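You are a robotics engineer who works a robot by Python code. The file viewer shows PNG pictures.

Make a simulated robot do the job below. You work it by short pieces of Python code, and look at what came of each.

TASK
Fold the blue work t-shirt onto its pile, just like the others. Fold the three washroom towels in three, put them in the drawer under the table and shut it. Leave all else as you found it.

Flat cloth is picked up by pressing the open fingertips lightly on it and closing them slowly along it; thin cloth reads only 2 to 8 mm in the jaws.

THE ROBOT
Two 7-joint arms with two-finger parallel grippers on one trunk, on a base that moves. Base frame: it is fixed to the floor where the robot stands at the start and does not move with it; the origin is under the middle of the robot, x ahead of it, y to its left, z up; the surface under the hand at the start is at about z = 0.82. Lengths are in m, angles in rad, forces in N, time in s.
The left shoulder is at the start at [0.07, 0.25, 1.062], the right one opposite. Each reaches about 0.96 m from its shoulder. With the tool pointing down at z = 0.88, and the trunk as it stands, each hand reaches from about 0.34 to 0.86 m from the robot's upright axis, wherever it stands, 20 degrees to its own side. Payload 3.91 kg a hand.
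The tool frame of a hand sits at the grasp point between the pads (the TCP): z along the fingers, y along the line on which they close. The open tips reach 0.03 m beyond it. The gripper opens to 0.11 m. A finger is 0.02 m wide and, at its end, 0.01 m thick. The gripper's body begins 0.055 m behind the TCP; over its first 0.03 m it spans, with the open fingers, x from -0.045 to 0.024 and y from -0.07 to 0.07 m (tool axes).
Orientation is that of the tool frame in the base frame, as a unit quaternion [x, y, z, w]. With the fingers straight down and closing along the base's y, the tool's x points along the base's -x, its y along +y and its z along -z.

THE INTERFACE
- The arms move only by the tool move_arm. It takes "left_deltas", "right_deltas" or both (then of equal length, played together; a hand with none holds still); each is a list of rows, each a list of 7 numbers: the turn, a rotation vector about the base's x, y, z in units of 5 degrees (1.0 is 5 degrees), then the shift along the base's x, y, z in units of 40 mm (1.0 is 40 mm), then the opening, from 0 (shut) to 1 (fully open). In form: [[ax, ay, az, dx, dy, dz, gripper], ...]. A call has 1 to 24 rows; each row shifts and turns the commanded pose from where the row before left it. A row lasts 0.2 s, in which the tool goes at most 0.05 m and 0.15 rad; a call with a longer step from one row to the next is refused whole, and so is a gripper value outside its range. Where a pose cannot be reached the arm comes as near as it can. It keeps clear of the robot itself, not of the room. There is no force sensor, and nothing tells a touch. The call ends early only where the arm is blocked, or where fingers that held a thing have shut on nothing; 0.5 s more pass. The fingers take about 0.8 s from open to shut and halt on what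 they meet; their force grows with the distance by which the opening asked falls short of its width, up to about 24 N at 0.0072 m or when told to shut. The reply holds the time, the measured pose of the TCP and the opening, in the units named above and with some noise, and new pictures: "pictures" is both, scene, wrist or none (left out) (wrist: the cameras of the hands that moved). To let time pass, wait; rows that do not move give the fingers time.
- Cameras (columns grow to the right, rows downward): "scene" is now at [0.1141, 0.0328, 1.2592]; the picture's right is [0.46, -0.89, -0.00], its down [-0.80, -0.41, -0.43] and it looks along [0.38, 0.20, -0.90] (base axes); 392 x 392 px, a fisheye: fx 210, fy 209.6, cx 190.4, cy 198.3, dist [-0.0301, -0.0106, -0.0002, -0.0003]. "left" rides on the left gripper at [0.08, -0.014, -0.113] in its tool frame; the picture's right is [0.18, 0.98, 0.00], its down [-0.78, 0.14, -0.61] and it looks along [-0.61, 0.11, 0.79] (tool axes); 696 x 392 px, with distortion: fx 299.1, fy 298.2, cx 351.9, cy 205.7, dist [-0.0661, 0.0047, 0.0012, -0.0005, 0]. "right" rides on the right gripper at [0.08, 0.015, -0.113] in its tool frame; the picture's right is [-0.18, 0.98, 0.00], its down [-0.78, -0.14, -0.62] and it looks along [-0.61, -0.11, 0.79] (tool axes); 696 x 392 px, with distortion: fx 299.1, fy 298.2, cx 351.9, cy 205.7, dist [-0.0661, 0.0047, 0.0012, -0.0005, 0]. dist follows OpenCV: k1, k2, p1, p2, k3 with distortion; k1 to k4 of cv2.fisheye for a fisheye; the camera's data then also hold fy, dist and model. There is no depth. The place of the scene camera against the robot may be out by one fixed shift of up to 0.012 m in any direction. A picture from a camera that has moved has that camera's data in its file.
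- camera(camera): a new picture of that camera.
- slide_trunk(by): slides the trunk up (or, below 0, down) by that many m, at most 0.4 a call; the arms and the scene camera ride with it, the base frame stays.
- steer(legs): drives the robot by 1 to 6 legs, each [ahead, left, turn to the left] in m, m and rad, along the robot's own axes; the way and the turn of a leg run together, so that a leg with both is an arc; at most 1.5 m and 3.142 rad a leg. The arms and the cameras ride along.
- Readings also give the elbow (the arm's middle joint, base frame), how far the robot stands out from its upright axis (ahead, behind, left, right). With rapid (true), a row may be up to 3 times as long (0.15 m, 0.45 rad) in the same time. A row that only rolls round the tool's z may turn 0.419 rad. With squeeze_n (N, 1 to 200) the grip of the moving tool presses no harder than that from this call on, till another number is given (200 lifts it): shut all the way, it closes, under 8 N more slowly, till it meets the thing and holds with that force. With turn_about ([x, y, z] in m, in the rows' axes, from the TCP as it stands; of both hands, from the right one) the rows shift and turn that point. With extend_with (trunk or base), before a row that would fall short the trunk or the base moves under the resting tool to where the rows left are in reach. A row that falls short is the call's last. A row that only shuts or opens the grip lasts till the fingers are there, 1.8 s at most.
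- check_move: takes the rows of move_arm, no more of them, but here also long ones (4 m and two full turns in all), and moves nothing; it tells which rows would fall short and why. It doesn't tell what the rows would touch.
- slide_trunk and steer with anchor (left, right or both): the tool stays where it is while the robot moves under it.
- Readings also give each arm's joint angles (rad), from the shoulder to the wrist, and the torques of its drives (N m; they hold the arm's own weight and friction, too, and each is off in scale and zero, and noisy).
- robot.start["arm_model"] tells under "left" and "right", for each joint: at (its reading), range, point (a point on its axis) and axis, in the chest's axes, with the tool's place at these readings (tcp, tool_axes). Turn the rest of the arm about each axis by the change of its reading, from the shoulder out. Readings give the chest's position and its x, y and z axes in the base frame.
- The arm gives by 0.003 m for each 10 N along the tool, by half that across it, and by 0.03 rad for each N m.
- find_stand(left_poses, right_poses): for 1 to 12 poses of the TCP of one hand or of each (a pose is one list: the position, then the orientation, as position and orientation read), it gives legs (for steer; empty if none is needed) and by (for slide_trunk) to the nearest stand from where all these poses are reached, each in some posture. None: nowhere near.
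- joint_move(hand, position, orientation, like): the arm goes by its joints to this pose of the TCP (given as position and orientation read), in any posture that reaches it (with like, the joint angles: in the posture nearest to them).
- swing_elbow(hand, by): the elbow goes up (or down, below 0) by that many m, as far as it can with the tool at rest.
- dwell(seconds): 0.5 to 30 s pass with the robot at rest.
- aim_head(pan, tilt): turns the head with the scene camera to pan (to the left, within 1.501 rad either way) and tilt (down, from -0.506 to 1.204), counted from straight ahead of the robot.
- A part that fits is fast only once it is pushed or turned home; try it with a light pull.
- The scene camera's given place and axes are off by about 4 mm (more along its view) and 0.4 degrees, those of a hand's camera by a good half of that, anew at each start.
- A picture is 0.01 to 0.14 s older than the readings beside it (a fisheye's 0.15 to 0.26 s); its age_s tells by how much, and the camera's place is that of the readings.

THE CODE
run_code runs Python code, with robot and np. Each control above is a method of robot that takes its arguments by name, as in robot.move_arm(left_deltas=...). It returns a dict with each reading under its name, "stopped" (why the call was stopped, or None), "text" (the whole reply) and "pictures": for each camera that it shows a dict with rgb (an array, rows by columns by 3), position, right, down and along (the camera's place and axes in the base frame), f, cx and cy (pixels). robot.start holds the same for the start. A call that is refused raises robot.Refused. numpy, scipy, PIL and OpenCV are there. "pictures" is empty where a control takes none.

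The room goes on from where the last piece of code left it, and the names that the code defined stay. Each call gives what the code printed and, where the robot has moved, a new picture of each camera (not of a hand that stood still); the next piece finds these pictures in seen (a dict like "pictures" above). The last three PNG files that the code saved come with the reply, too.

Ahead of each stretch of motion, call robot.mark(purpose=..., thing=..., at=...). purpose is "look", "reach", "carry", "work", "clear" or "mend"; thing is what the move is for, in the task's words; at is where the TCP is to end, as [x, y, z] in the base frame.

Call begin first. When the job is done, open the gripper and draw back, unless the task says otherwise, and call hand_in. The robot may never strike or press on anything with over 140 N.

Request:
begin()

```text
The code runs in /workdir/runs/start0.
t: 0.0
left_position: [0.4292, 0.4645, 1.0589]
left_orientation: [-0.002, 1.0, -0.001, 0.003]
left_grip_width: 0.11
left_joint angles: [2.712, 1.384, -2.295, 1.986, 1.899, -1.859, 0.581]
left_joint torques: [10.59, -17.1, 9.55, -1.06, 0.13, 0.21, 0.01]
left_elbow: [0.1189, 0.64, 1.137]
right_position: [0.5788, -0.0469, 1.0629]
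right_orientation: [0.004, 1.0, 0.0, 0.002]
right_grip_width: 0.11
right_joint angles: [1.923, 0.386, -1.552, 1.56, -1.25, 1.717, -1.934]
right_joint torques: [23.37, -1.69, 11.62, -2.87, -0.03, 0.13, -0.2]
right_elbow: [0.425, -0.382, 1.1931]
trunk travel left (down, up): [-0.497, 0.443]
robot x, y, heading: [-0.0005, 0.0012, -0.003]
stands out: [0.63, 0.29, 0.72, 0.45]
chest position: [0.0036, 0.0014, 1.0616]
chest axes: [[1.0, 0.0, -0.0034], [0.0, 1.0, -0.0014], [0.0034, 0.0014, 1.0]]
head pan, tilt: [0.478, 1.121]
at 0 s; pictures: scene, right, left
```

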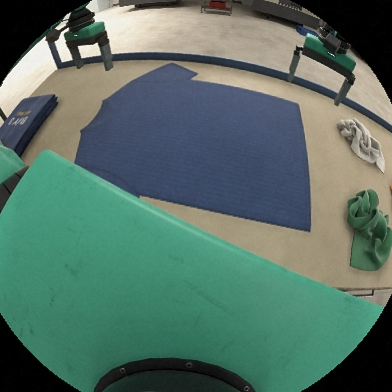

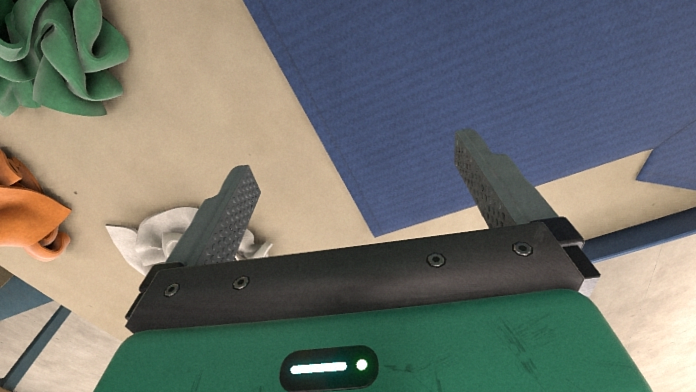

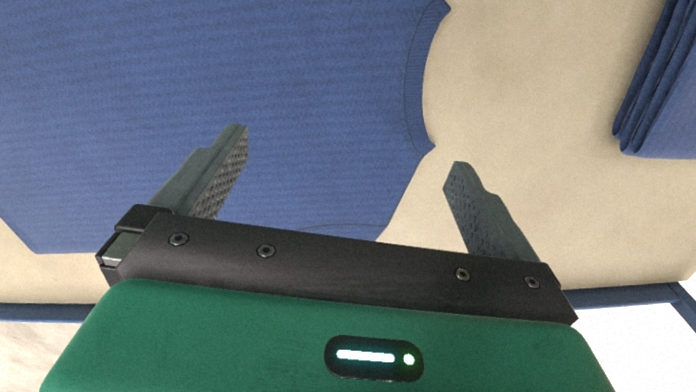

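```python
import cv2, json
from PIL import Image
s=robot.start
for k,v in s.items():
    if k not in('pictures','text'): print(k, v)
for k,p in s['pictures'].items():
    print(k,{a:(b if a!='rgb' else b.shape) for a,b in p.items()})
print([m for m in dir(robot) if not m.startswith('_')])
Image.fromarray(s['pictures']['scene']['rgb']).resize((1176,1176),Image.LANCZOS).save('s.png')
```

```text
stopped None
t 0.0
left_position [0.4292, 0.4645, 1.0589]
left_orientation [-0.002, 1.0, -0.001, 0.003]
left_grip_width 0.11
left_joint angles [2.712, 1.384, -2.295, 1.986, 1.899, -1.859, 0.581]
left_joint torques [10.59, -17.1, 9.55, -1.06, 0.13, 0.21, 0.01]
left_elbow [0.1189, 0.64, 1.137]
right_position [0.5788, -0.0469, 1.0629]
right_orientation [0.004, 1.0, 0.0, 0.002]
right_grip_width 0.11
right_joint angles [1.923, 0.386, -1.552, 1.56, -1.25, 1.717, -1.934]
right_joint torques [23.37, -1.69, 11.62, -2.87, -0.03, 0.13, -0.2]
right_elbow [0.425, -0.382, 1.1931]
trunk travel left (down, up) [-0.497, 0.443]
robot x, y, heading [-0.0005, 0.0012, -0.003]
stands out [0.63, 0.29, 0.72, 0.45]
chest position [0.0036, 0.0014, 1.0616]
chest axes [[1.0, 0.0, -0.0034], [0.0, 1.0, -0.0014], [0.0034, 0.0014, 1.0]]
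head pan, tilt [0.478, 1.121]
arm_model {'left': {'at': [2.71207, 1.38457, -2.29511, 1.98688, 1.89944, -1.85808, 0.58137], 'range': [[-1.15192, 2.96706], [-0.40143, 2.56563], [-2.56563, 2.56563], [0.03491, 2.51327], [-2.86234, 2.86234], [-2.00713, 2.00713], [-3.00197, 3.00197]], 'point': [[0.0664, 0.1729, 0.0008], [0.0664, 0.2485, 0.0009], [0.0756, 0.3664, 0.0213], [0.1152, 0.6387, 0.0769], [0.2186, 0.5934, 0.1179], [0.4197, 0.4615, 0.1918], [0.4204, 0.4615, 0.1368]], 'axis': [[0.0, -1.0, -0.0014], [-0.9106, -0.0006, 0.4134], [-0.0765, -0.9825, -0.1701], [0.4128, 0.124, -0.9023], [-0.7992, 0.5244, -0.2935], [-0.5467, -0.8373, -0.0075], [-0.013, -0.0004, 0.9999]], 'slides': [False, False, False, False, False, False, False], 'tcp': [0.4221, 0.4615, 0.0018], 'tool_axes': [[-0.9999, -0.0029, -0.013], [-0.0029, 1.0, 0.0004], [0.013, 0.0004, -0.9999]]}, 'right': {'at': [1.92353, 0.38659, -1.55195, 1.56015, -1.24913, 1.7181, -1.93313], 'range': [[-1.15192, 2.96706], [-0.40143, 2.56563], [-2.56563, 2.56563], [0.03491, 2.51327], [-2.86234, 2.86234], [-2.00713, 2.00713], [-3.00197, 3.00197]], 'point': [[0.0664, -0.1759, 0.0003], [0.0664, -0.2515, 0.0002], [0.1706, -0.2968, 0.0389], [0.4206, -0.384, 0.1321], [0.4801, -0.2826, 0.1568], [0.5696, -0.0507, 0.1954], [0.5702, -0.0505, 0.1404]], 'axis': [[0.0, -1.0, -0.0014], [0.3486, 0.0014, -0.9373], [0.8681, -0.3774, 0.3223], [-0.3552, -0.0187, 0.9346], [0.356, 0.9217, 0.1538], [-0.9323, 0.3615, -0.0087], [0.0107, 0.0035, -0.9999]], 'slides': [False, False, False, False, False, False, False], 'tcp': [0.5717, -0.05, 0.0054], 'tool_axes': [[-0.9999, 0.0075, -0.0106], [0.0075, 1.0, 0.0035], [0.0107, 0.0035, -0.9999]]}}
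scene {'position': array([0.1141, 0.0328, 1.2592]), 'right': array([ 4.597e-01, -8.881e-01, -3.000e-04]), 'down': array([-0.8011, -0.4146, -0.4318]), 'along': array([ 0.3833,  0.1987, -0.902 ]), 'f': 210.0, 'cx': 190.4, 'cy': 198.3, 'fy': 209.6, 'dist': array([-0.0301, -0.0106, -0.0002, -0.0003]), 'model': 'fisheye', 'age_s': 0.227, 'rgb': (392, 392, 3)}
right {'position': array([ 0.4994, -0.0319,  1.1758]), 'right': array([1.846e-01, 9.828e-01, 5.000e-04]), 'down': array([ 0.7717, -0.1453,  0.6192]), 'along': array([ 0.6086, -0.1139, -0.7852]), 'f': 299.1, 'cx': 351.9, 'cy': 205.7, 'fy': 298.2, 'dist': array([-0.0661,  0.0047,  0.0012, -0.0005,  0.    ]), 'model': 'radial', 'age_s': 0.029, 'rgb': (392, 696, 3)}
left {'position': array([0.3485, 0.4493, 1.1721]), 'right': array([-0.1822,  0.9833, -0.0047]), 'down': array([0.7706, 0.1456, 0.6205]), 'along': array([ 0.6108,  0.1094, -0.7842]), 'f': 299.1, 'cx': 351.9, 'cy': 205.7, 'fy': 298.2, 'dist': array([-0.0661,  0.0047,  0.0012, -0.0005,  0.    ]), 'model': 'radial', 'age_s': 0.035, 'rgb': (392, 696, 3)}
['Refused', 'start']
at 0 s; pictures: s.png
```

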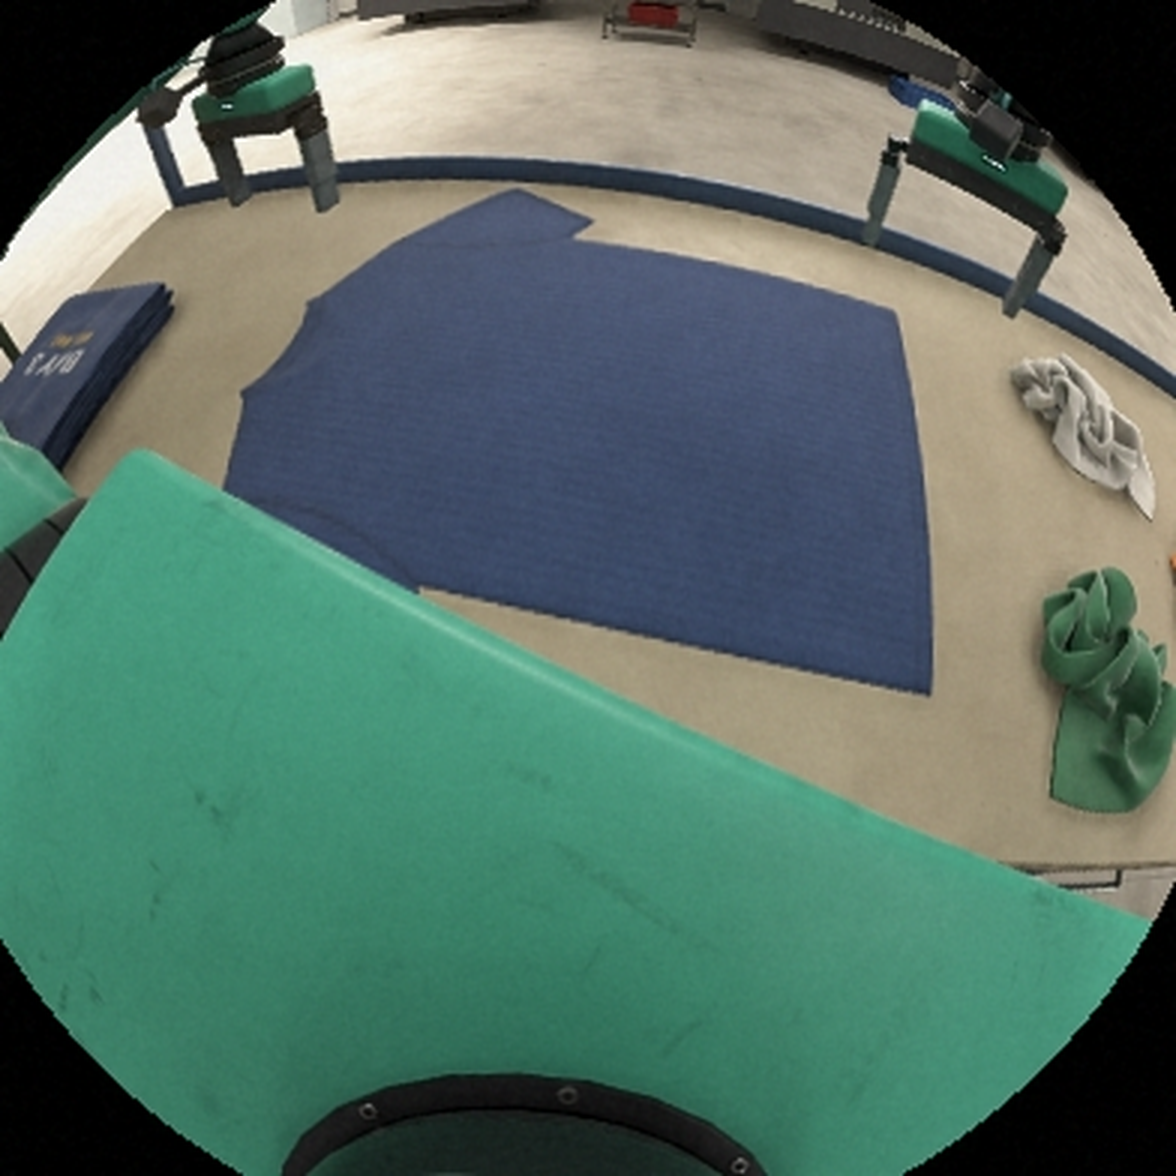

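```python
helpers = r'''
import numpy as np, cv2
from PIL import Image, ImageDraw
from scipy.spatial.transform import Rotation as Rot
def Kmat(p): return np.array([[p['f'],0,p['cx']],[0,p.get('fy',p['f']),p['cy']],[0,0,1.]])
def Rcam(p): return np.stack([p['right'],p['down'],p['along']],1).astype(float)
def rays(p,uv):
    uv=np.array(uv,float).reshape(-1,2)
    if p['model']=='fisheye':
        x=(uv[:,0]-p['cx'])/p['f']; y=(uv[:,1]-p['cy'])/p['fy']
        td=np.hypot(x,y); th=td.copy(); k=p['dist']
        for _ in range(20):
            th=td/(1+k[0]*th**2+k[1]*th**4+k[2]*th**6+k[3]*th**8)
        s=np.sin(th)/np.maximum(td,1e-9)
        d=np.stack([x*s,y*s,np.cos(th)],1)
    else:
        n=cv2.undistortPointsIter(uv.reshape(-1,1,2),Kmat(p),np.array(p['dist'],float),None,None,(3,50,1e-9)).reshape(-1,2)
        d=np.c_[n,np.ones(len(n))]; d/=np.linalg.norm(d,axis=1)[:,None]
    return d@Rcam(p).T
def hit(p,uv,z=0.82):
    d=rays(p,uv); o=np.array(p['position'],float)
    t=(z-o[2])/d[:,2]
    return o+d*t[:,None]
def proj(p,P):
    P=np.array(P,float).reshape(-1,3)
    c=(P-np.array(p['position']))@Rcam(p)
    if p['model']=='fisheye':
        r=np.hypot(c[:,0],c[:,1]); th=np.arctan2(r,c[:,2]); k=p['dist']
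        td=th*(1+k[0]*th**2+k[1]*th**4+k[2]*th**6+k[3]*th**8)
        s=td/np.maximum(r,1e-9)
        uv=np.stack([p['f']*c[:,0]*s+p['cx'],p['fy']*c[:,1]*s+p['cy']],1)
        uv[th>1.35]=-1e4
    else:
        z=np.maximum(c[:,2],1e-6); x=c[:,0]/z; y=c[:,1]/z; k=p['dist']; r2=x*x+y*y
        rad=1+k[0]*r2+k[1]*r2**2+k[4]*r2**3
        xd=x*rad+2*k[2]*x*y+k[3]*(r2+2*x*x); yd=y*rad+k[2]*(r2+2*y*y)+2*k[3]*x*y
        uv=np.stack([p['f']*xd+p['cx'],p['fy']*yd+p['cy']],1)
        uv[(c[:,2]<0.02)|(r2>4)]=-1e4
    return uv
def tri(obs):
    A=np.zeros((3,3)); b=np.zeros(3); L=[]
    for p,uv in obs:
        d=rays(p,uv)[0]; o=np.array(p['position'],float); M=np.eye(3)-np.outer(d,d); A+=M; b+=M@o; L.append((M,o))
    X=np.linalg.solve(A,b)
    return X,[float(np.linalg.norm(M@(X-o))) for M,o in L]
def ortho(p,xr,yr,z=0.82,ppm=1000,grid=0.05,fn=None,gain=1.0):
    # image: up = +x, left = +y
    xs=np.arange(xr[1],xr[0],-1/ppm); ys=np.arange(yr[1],yr[0],-1/ppm)
    X,Y=np.meshgrid(xs,ys,indexing='ij')
    uv=proj(p,np.c_[X.ravel(),Y.ravel(),np.full(X.size,z)]).astype(np.float32)
    im=cv2.remap(p['rgb'],uv[:,0].reshape(X.shape),uv[:,1].reshape(X.shape),cv2.INTER_CUBIC)
    if gain!=1.0: im=np.clip(im.astype(float)*gain,0,255).astype(np.uint8)
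    raw=im.copy()
    if grid:
        ov=im.copy()
        for i in range(int(np.ceil(xr[0]/grid)),int(np.floor(xr[1]/grid))+1):
            r=int(round((xr[1]-i*grid)*ppm)); cv2.line(ov,(0,r),(im.shape[1],r),(255,255,0),1)
        for i in range(int(np.ceil(yr[0]/grid)),int(np.floor(yr[1]/grid))+1):
            c=int(round((yr[1]-i*grid)*ppm)); cv2.line(ov,(c,0),(c,im.shape[0]),(255,255,0),1)
        im=cv2.addWeighted(ov,0.25,im,0.75,0)
        for i in range(int(np.ceil(xr[0]/grid)),int(np.floor(xr[1]/grid))+1):
            r=int(round((xr[1]-i*grid)*ppm)); cv2.putText(im,'%.2f'%(i*grid),(2,r-2),0,0.4,(255,0,0),1,cv2.LINE_AA)
        for i in range(int(np.ceil(yr[0]/grid)),int(np.floor(yr[1]/grid))+1):
            c=int(round((yr[1]-i*grid)*ppm)); cv2.putText(im,'%.2f'%(i*grid),(c-14,12 if i%2 else 24),0,0.4,(255,0,0),1,cv2.LINE_AA)
    if fn: Image.fromarray(im).save(fn)
    return raw
def big(p,fn,k=3,box=None,gain=1.0):
    a=p['rgb']
    if gain!=1.0: a=np.clip(a.astype(float)*gain,0,255).astype(np.uint8)
    im=Image.fromarray(a)
    if box: im=im.crop(box)
    im.resize((int(im.width*k),int(im.height*k)),Image.LANCZOS).save(fn)
'''
open('/workdir/helpers.py','w').write(helpers)
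exec(helpers)
P0=robot.start['pictures']
ortho(P0['scene'],(0.1,1.1),(-0.5,1.0),ppm=800,fn='a.png')
ortho(P0['left'],(0.2,1.1),(-0.1,1.0),ppm=800,fn='b.png')
ortho(P0['right'],(0.2,1.1),(-0.7,0.5),ppm=800,fn='c.png')
```

```text
at 0 s; pictures: a.png, b.png, c.png
```

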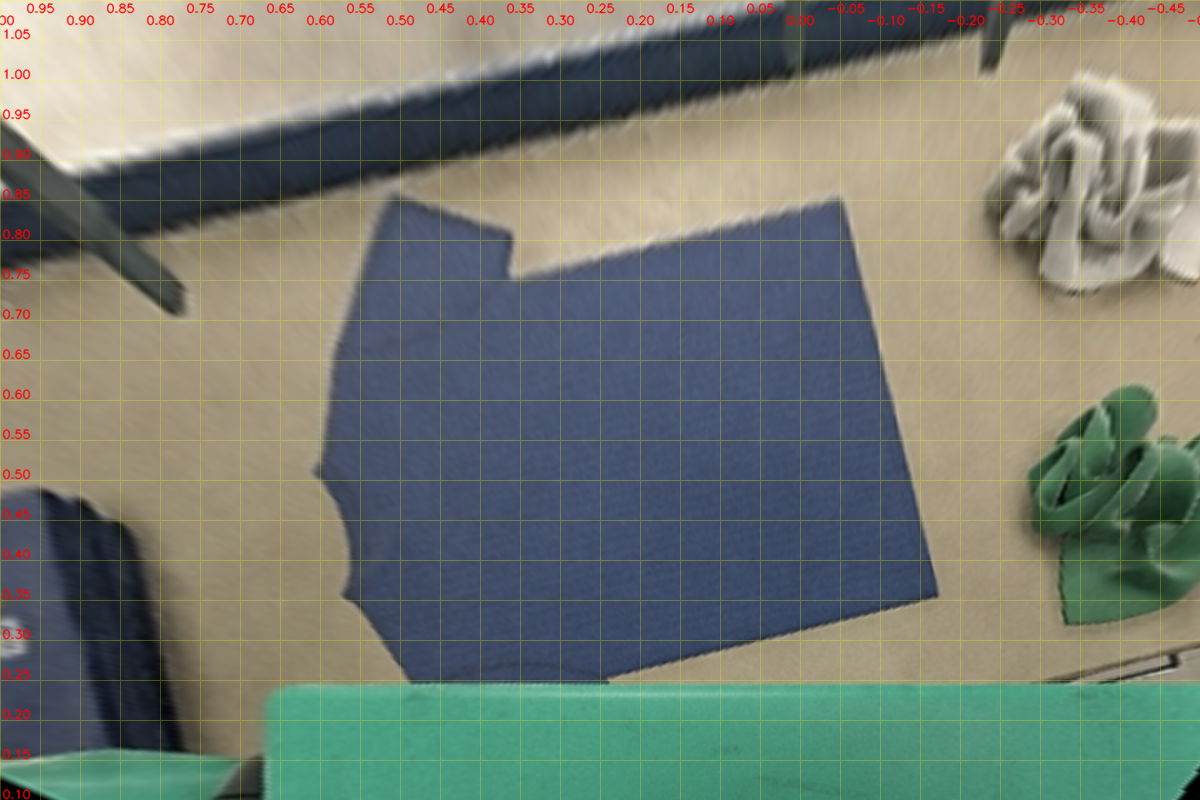

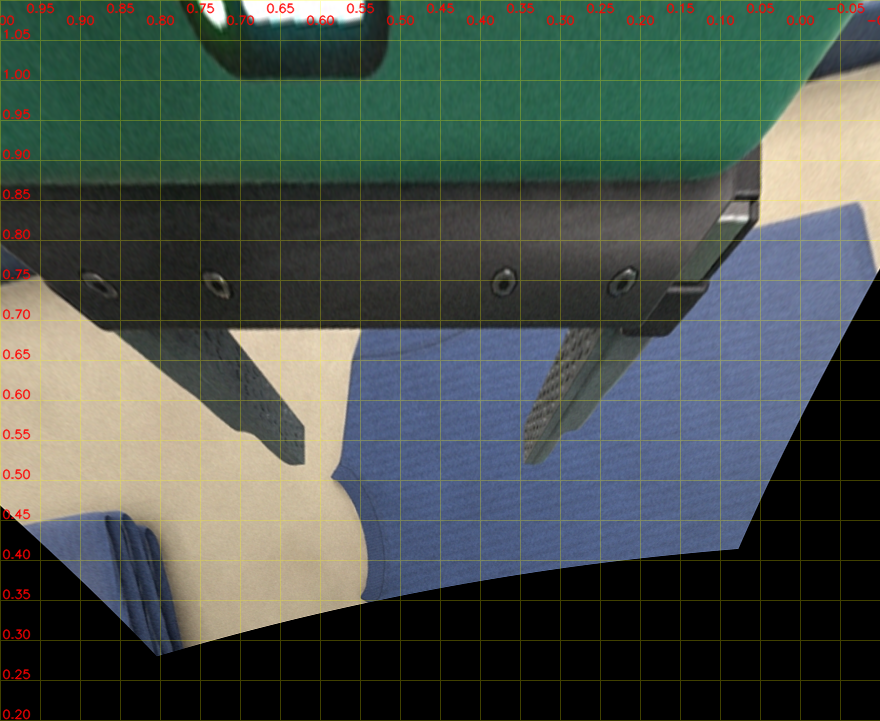

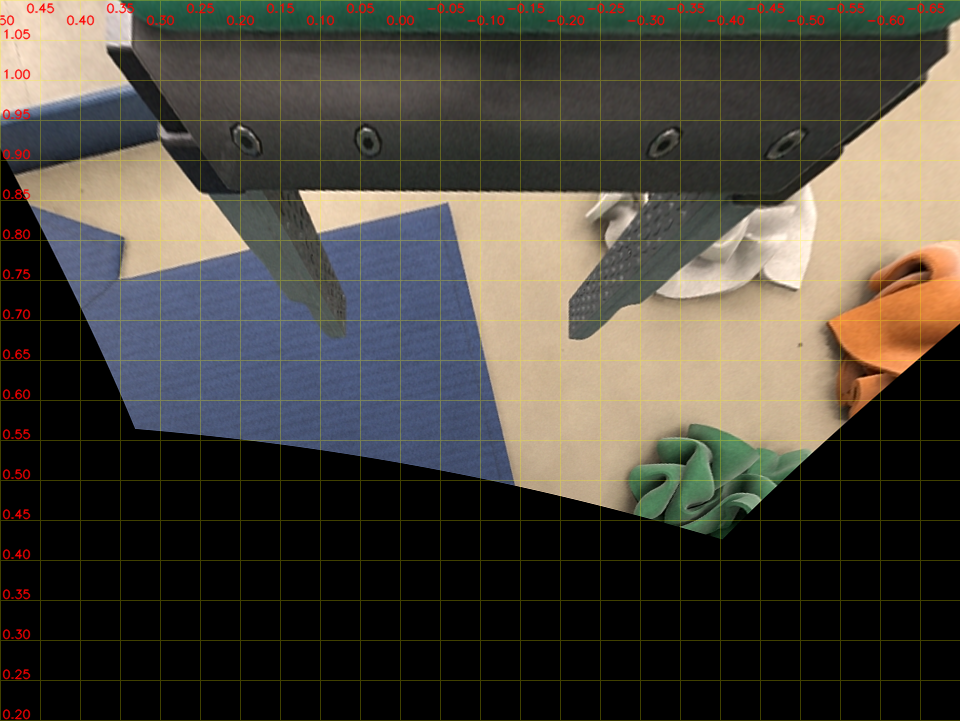

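```python
robot.mark(purpose='look',thing='pile of shirts',at=list(robot.start['left_position']))
r=robot.aim_head(pan=1.15,tilt=0.65); PL=r['pictures']['scene']
big(PL,'a.png')
robot.mark(purpose='look',thing='washroom towels and drawer',at=list(robot.start['right_position']))
r=robot.aim_head(pan=-0.8,tilt=0.75); PR=r['pictures']['scene']
big(PR,'b.png')
print(r['text'])
```

```text
t: 3.8
left_position: [0.4293, 0.4644, 1.0586]
left_orientation: [-0.002, 1.0, -0.002, 0.002]
left_grip_width: 0.11
left_joint angles: [2.71, 1.384, -2.295, 1.986, 1.901, -1.857, 0.581]
left_joint torques: [10.42, -16.56, 8.52, -0.8, 0.02, 0.16, -0.03]
left_elbow: [0.1189, 0.64, 1.137]
right_position: [0.5789, -0.0469, 1.0633]
right_orientation: [0.004, 1.0, 0.0, 0.002]
right_grip_width: 0.11
right_joint angles: [1.923, 0.386, -1.552, 1.559, -1.248, 1.719, -1.934]
right_joint torques: [23.44, -1.86, 11.73, -2.9, -0.05, 0.13, -0.18]
right_elbow: [0.425, -0.382, 1.1931]
trunk travel left (down, up): [-0.497, 0.443]
robot x, y, heading: [-0.0005, 0.0012, -0.003]
stands out: [0.63, 0.29, 0.72, 0.45]
chest position: [0.0036, 0.0014, 1.0616]
chest axes: [[1.0, 0.0, -0.0034], [0.0, 1.0, -0.0014], [0.0034, 0.0014, 1.0]]
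head pan, tilt: [-0.801, 0.75]
at 4 s; pictures: scene, a.png, b.png
```

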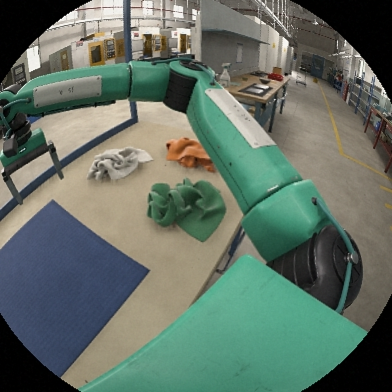

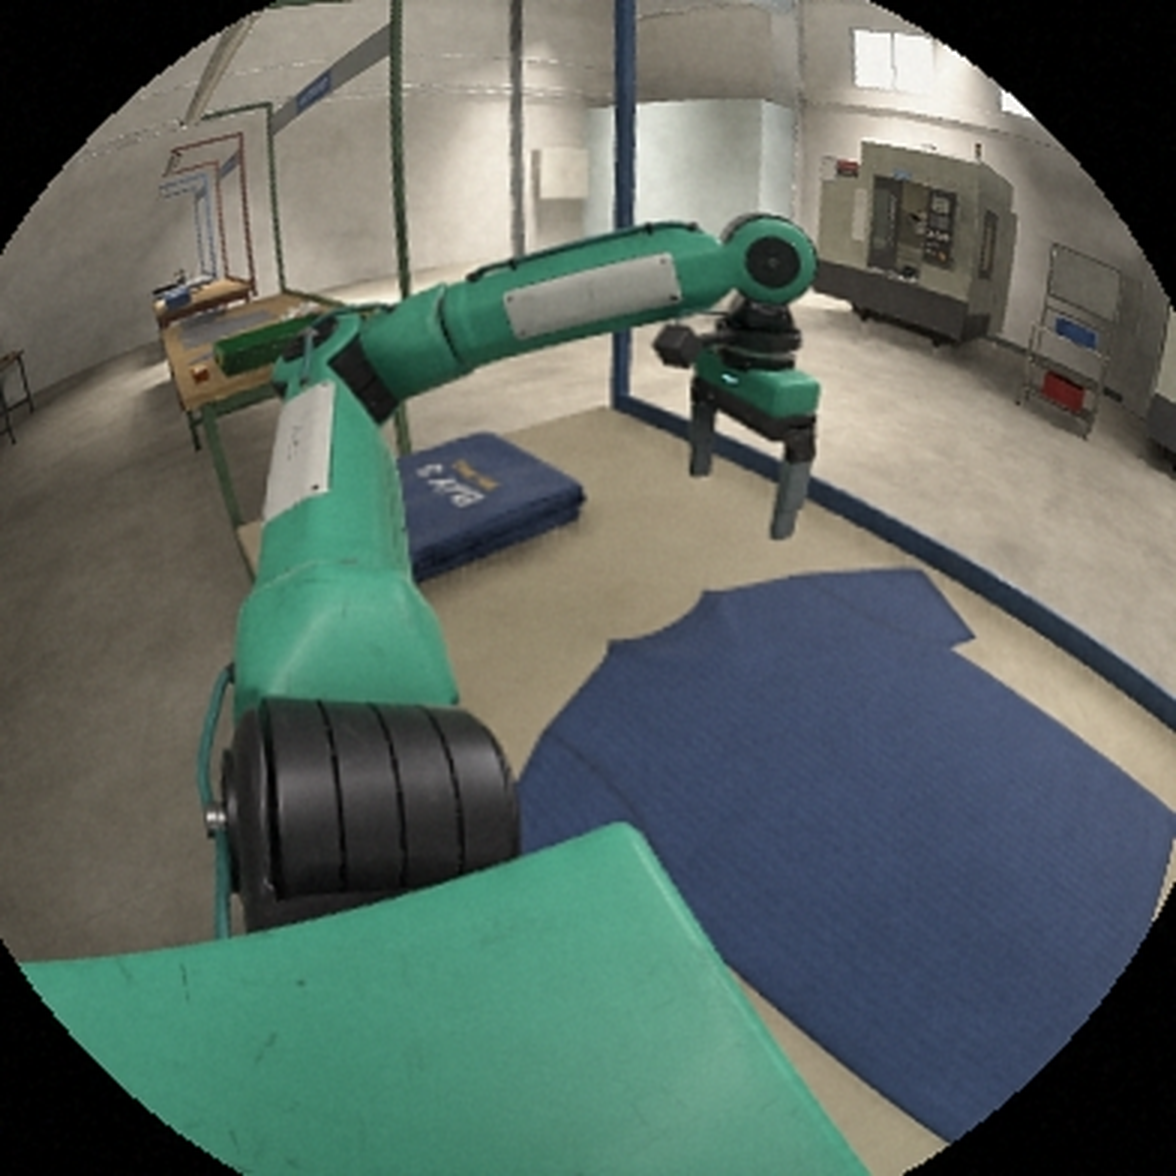

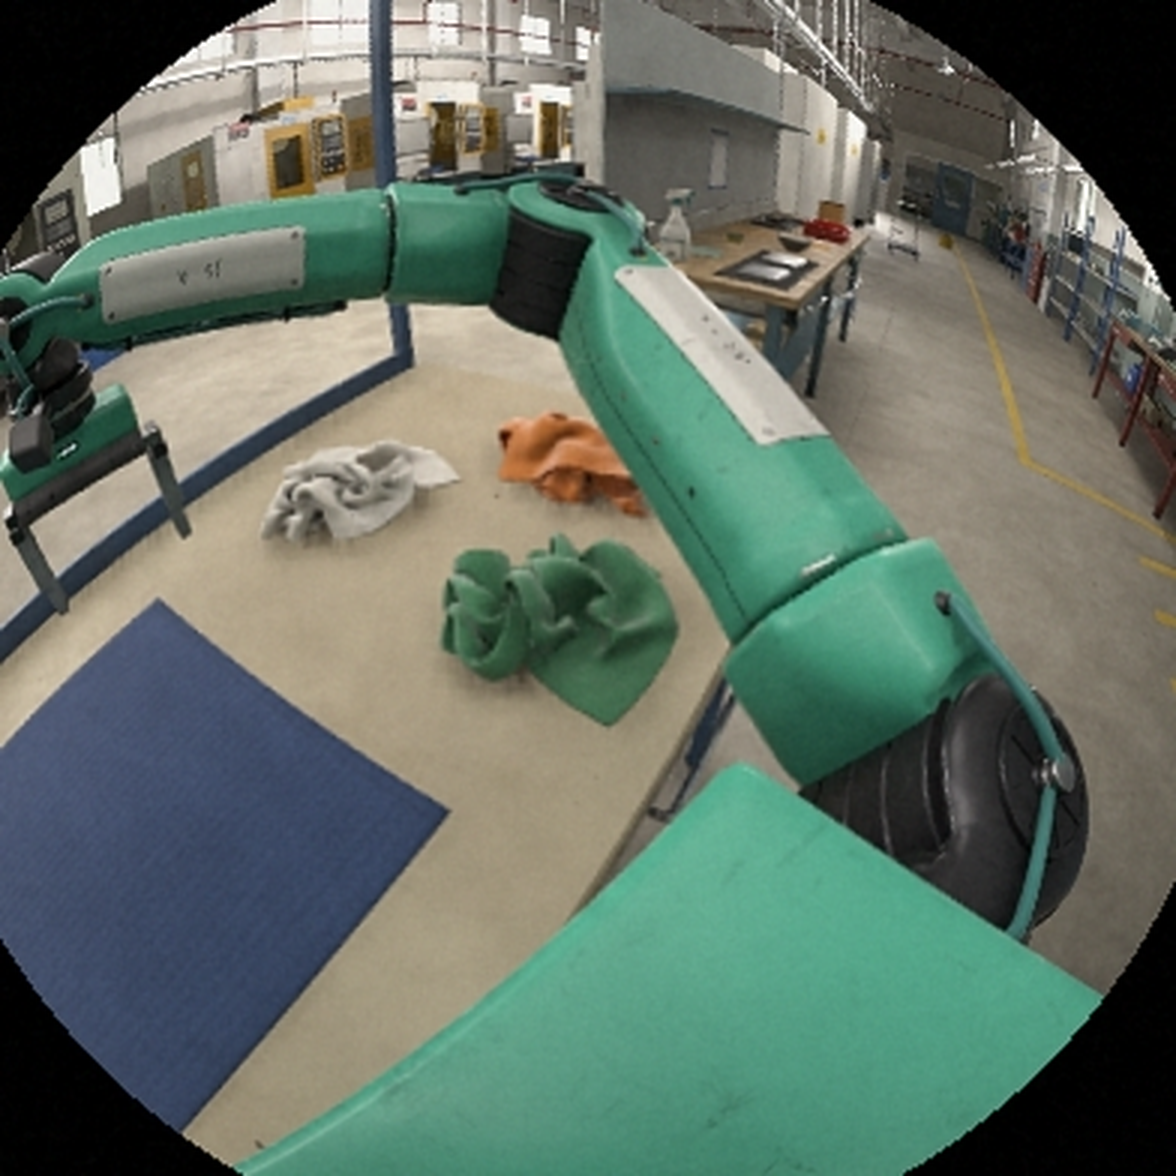

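```python
ortho(PL,(-0.2,1.0),(0.0,1.5),ppm=750,fn='a.png')
ortho(PR,(0.1,1.3),(-1.2,0.3),ppm=750,fn='b.png')
big(PL,'c.png',8,box=(115,125,215,205),gain=1.3)
S=P0['scene']
for n,uv in dict(hem_near=(931/3,694/3),hem_far=(895/3,309/3)).items(): print(n,hit(S,np.array(uv)-1/3))
print(tri([(S,(895/3-.33,309/3-.33)),(P0['right'],(375,236)),(PR,(159/3-.33,598/3-.33))]))
print(tri([(S,(308/3-.33,303/3-.33)),(P0['left'],(436,147)),(PL,(704/3-.33,591/3-.33))]))
print(tri([(S,(244/3-.33,391/3-.33)),(P0['left'],(451,8)),(PL,(610/3-.33,641/3-.33))]))
print(tri([(S,(574/3-.33,237/3-.33)),(P0['right'],(653,149)),(PL,(953/3-.33,646/3-.33))]))
```

```text
hem_near [[ 0.35661646 -0.17295611  0.82      ]]
hem_far [[ 0.8569306  -0.05119657  0.82      ]]
(array([ 0.83101078, -0.05141338,  0.83339978]), [0.003443178662807913, 0.005467394189376581, 0.003375728902693249])
(array([0.4954578 , 0.58383715, 0.83540316]), [0.0015275214886740559, 0.003618701222991843, 0.002162250775661343])
(array([0.34906131, 0.54889901, 0.83446391]), [0.0004515808233748906, 0.004544070770925608, 0.004476239228508066])
(array([0.75820482, 0.3621861 , 0.81600941]), [0.00256663420185872, 0.0034933974973982602, 0.001033568224315434])
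at 4 s; pictures: a.png, b.png, c.png
```

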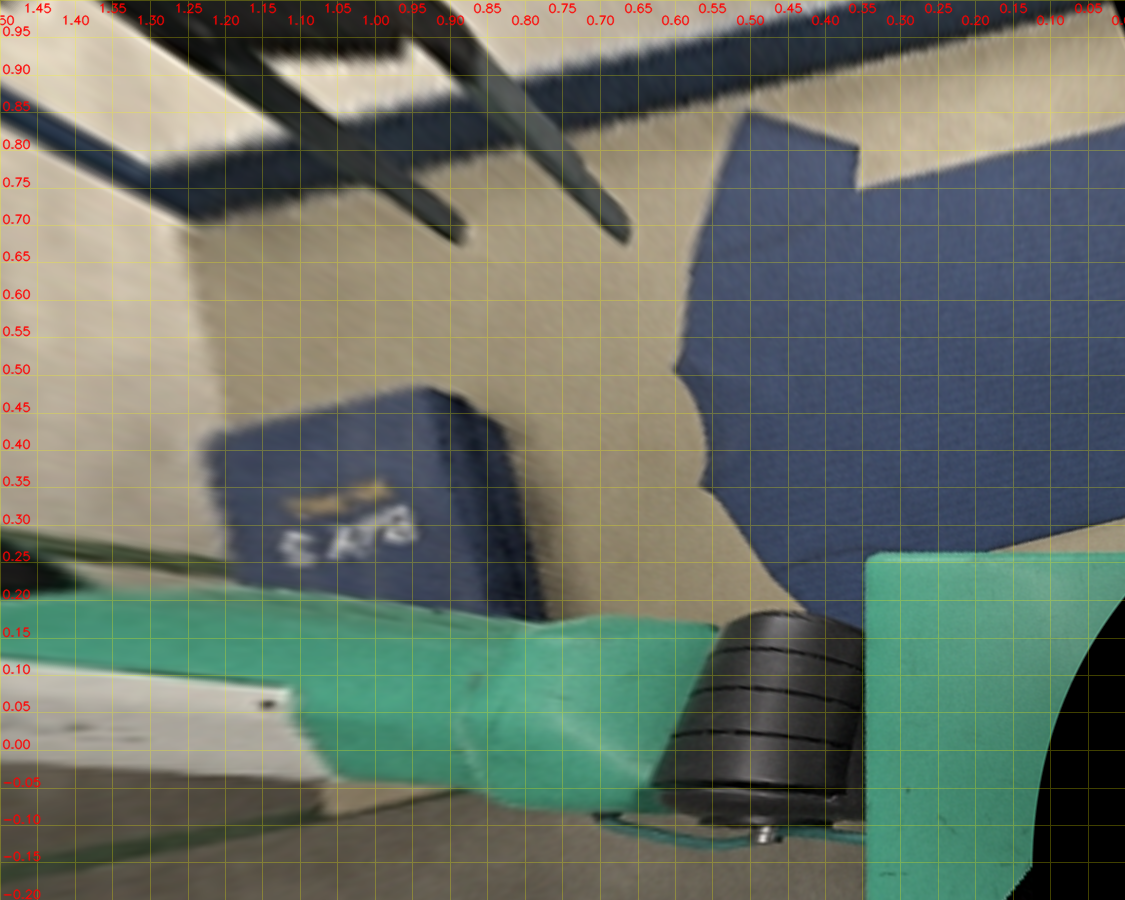

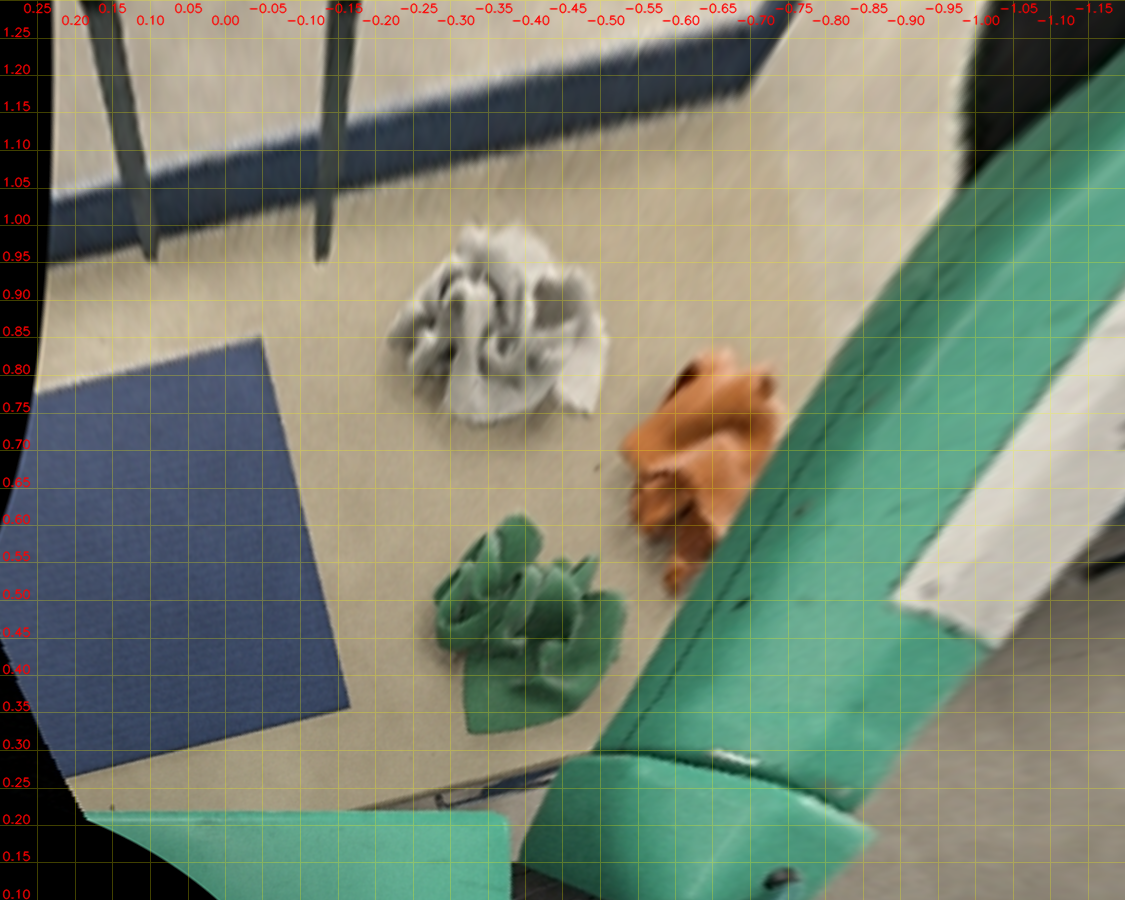

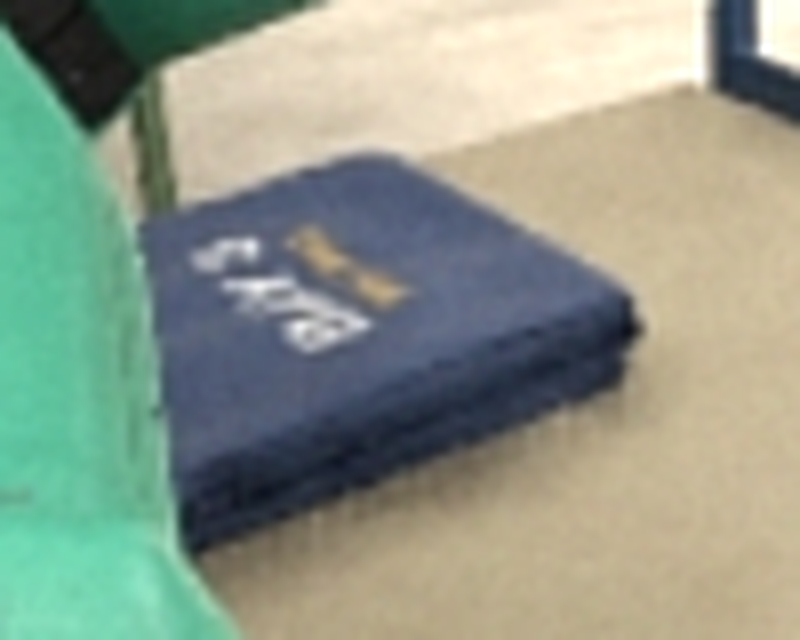

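```python
h2=r'''
TH=0.244
U=np.array([np.cos(TH),np.sin(TH),0]); V=np.array([-np.sin(TH),np.cos(TH),0]); Zv=np.array([0,0,1.])
RT=np.stack([U,V,Zv],1)   # table -> base
def T2B(p): return np.array(p,float)@RT.T
def B2T(p): return np.array(p,float)@RT
def tcam(p):
    q=dict(p)
    for k in('position','right','down','along'): q[k]=B2T(p[k])
    return q
ST={}
def upd(r):
    for k,v in r.items():
        if k not in('pictures','text'): ST[k]=v
    if r.get('stopped'): print('STOPPED:',r['stopped'])
    return r
def leg_to(u,v,hd=0.0):
    x,y,h=ST['robot x, y, heading']
    d=T2B([u,v,0])[:2]-np.array([x,y]); c,s=np.cos(h),np.sin(h)
    d=np.array([c*d[0]+s*d[1],-s*d[0]+c*d[1]]); th=TH+hd-h
    if abs(th)>1e-4:
        a=np.sin(th)/th; b=(1-np.cos(th))/th
        d=np.linalg.solve(np.array([[a,-b],[b,a]]),d)
    return [float(d[0]),float(d[1]),float(th)]
def where():
    x,y,h=ST['robot x, y, heading']
    print('base T',np.round(B2T([x,y,0])[:2],3),round(h-TH,3),'chest z',ST['chest position'][2],'t',ST['t'])
    for hd in('left','right'):
        R=RT.T@Rot.from_quat(ST[hd+'_orientation']).as_matrix()
        print(hd,np.round(B2T(ST[hd+'_position']),4),'w',ST[hd+'_grip_width'],'z',np.round(R[:,2],2),'y',np.round(R[:,1],2),'q',np.round(ST[hd+'_joint angles'],2),'elb',np.round(B2T(ST[hd+'_elbow']),2))
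'''
open('/workdir/h2.py','w').write(h2); exec(h2)
upd(r)
robot.mark(purpose='reach',thing='blue work t-shirt',at=T2B([0.28,0.56,1.2]).tolist())
r=upd(robot.steer(legs=[leg_to(-0.15,0.10)]))
r=upd(robot.slide_trunk(by=0.15))
r=upd(robot.aim_head(pan=0.35,tilt=0.95)); S1=tcam(r['pictures']['scene'])
where(); print(ST['stands out'])
big(S1,'a.png')
ortho(S1,(0.1,1.05),(-0.5,1.1),z=0.825,ppm=800,fn='b.png')
```

```text
base T [-0.148  0.1  ] -0.006 chest z 1.2107 t 9.8
left [0.282  0.5609 1.2087] w 0.11 z [ 0.01 -0.   -1.  ] y [ 0.  1. -0.] q [ 2.71  1.38 -2.29  1.99  1.9  -1.86  0.58] elb [-0.03  0.74  1.29]
right [0.4291 0.0495 1.2137] w 0.11 z [ 0. -0. -1.] y [ 0.01  1.   -0.  ] q [ 1.93  0.38 -1.55  1.56 -1.24  1.72 -1.93] elb [ 0.27 -0.29  1.34]
[0.63, 0.29, 0.72, 0.45]
at 10 s; pictures: scene, right, left, a.png, b.png
```

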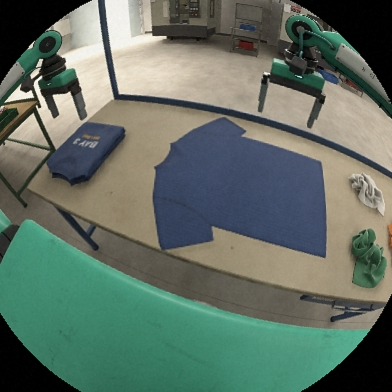

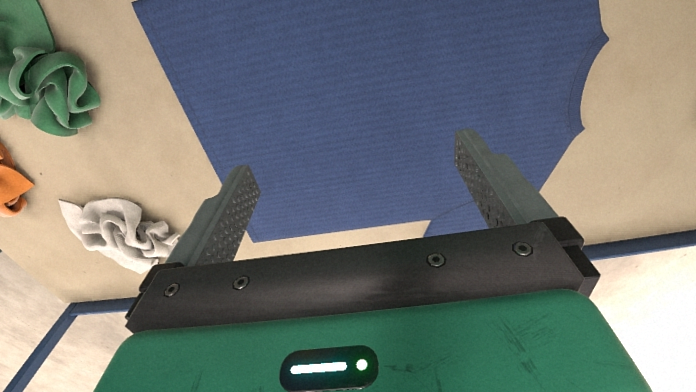

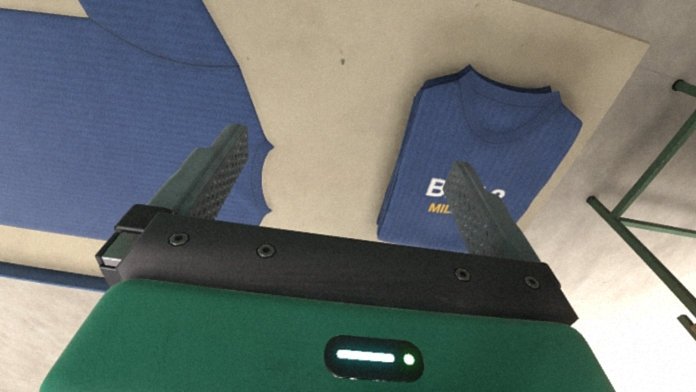

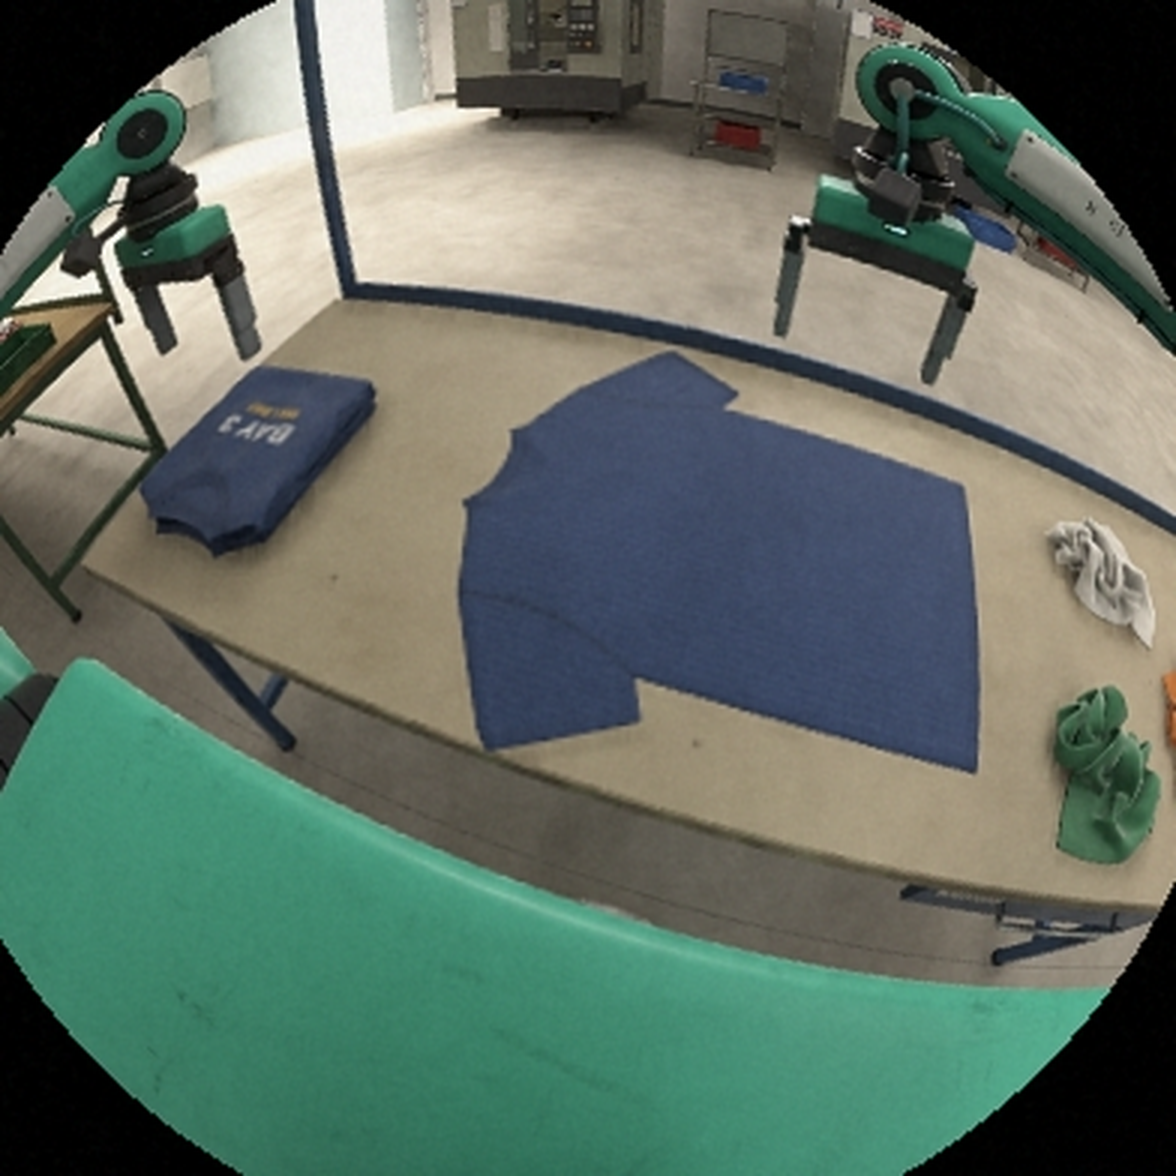

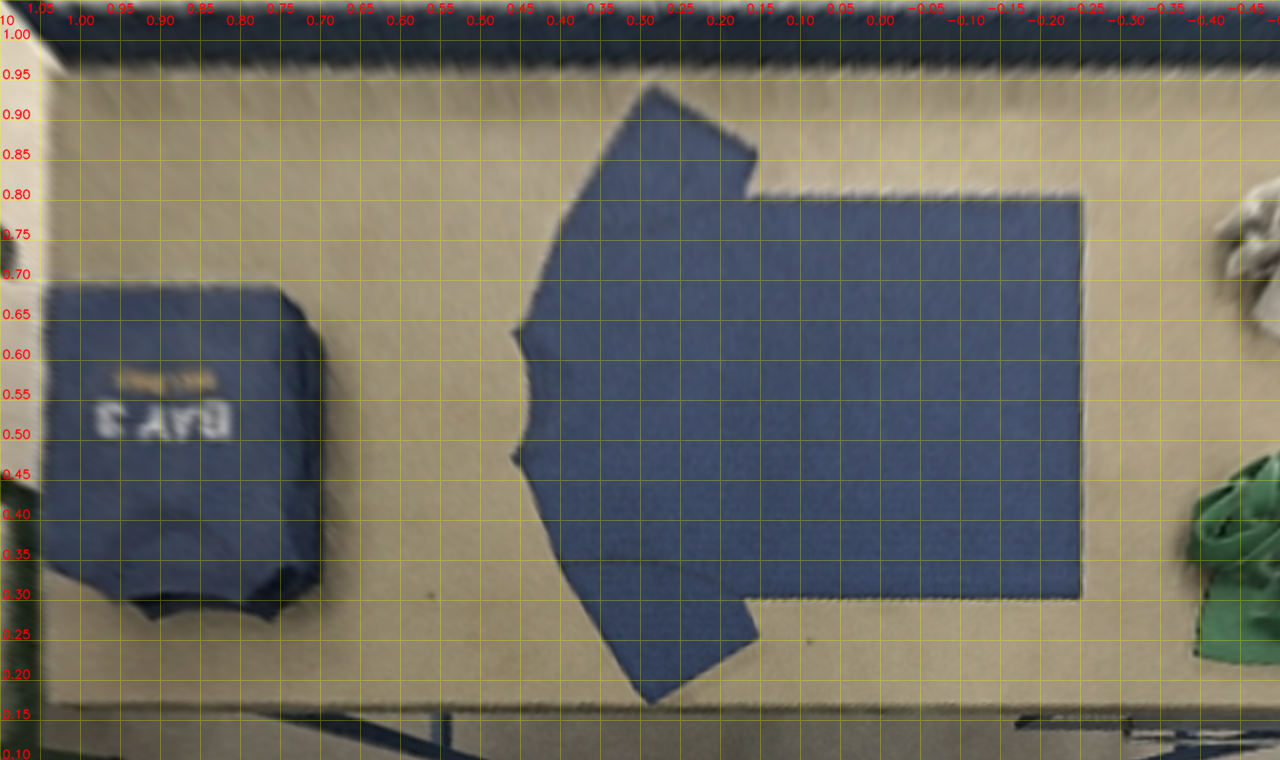

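```python
L1=tcam(seen['left']); R1=tcam(seen['right'])
L0=tcam(P0['left']); R0=tcam(P0['right']); S0=tcam(P0['scene'])
big(L1,'a.png',4,box=(360,40,620,270),gain=1.2)
big(L0,'b.png',5,box=(560,0,696,180),gain=1.3)
print('collar far',tri([(L0,(436,147)),(R1,(585,129)),(L1,(272,211))]))
print('collar near',tri([(L0,(451,8)),(R1,(609,38)),(L1,(274,146))]))
print('hem far',tri([(R0,(375,236)),(R1,(253,242))]))
print('armpit far',tri([(R0,(653,149)),(R1,(431,220))]))
ortho(L1,(0.2,0.75),(0.55,1.1),z=0.87,ppm=1600,fn='c.png',gain=1.2)
```

```text
collar far (array([0.63511938, 0.44666829, 0.82413639]), [0.004120327482784788, 0.004725832057171156, 0.001164245518039069])
collar near (array([0.47826531, 0.44698477, 0.82442884]), [0.0032627910992807903, 0.0054487021816104165, 0.002374254590590238])
hem far (array([ 0.79313291, -0.25612822,  0.83396132]), [0.00014395908626399186, 0.00014395908626393042])
armpit far (array([0.80940362, 0.15505889, 0.82620365]), [0.00019722591673510307, 0.00019722591673497958])
at 10 s; pictures: a.png, b.png, c.png
```

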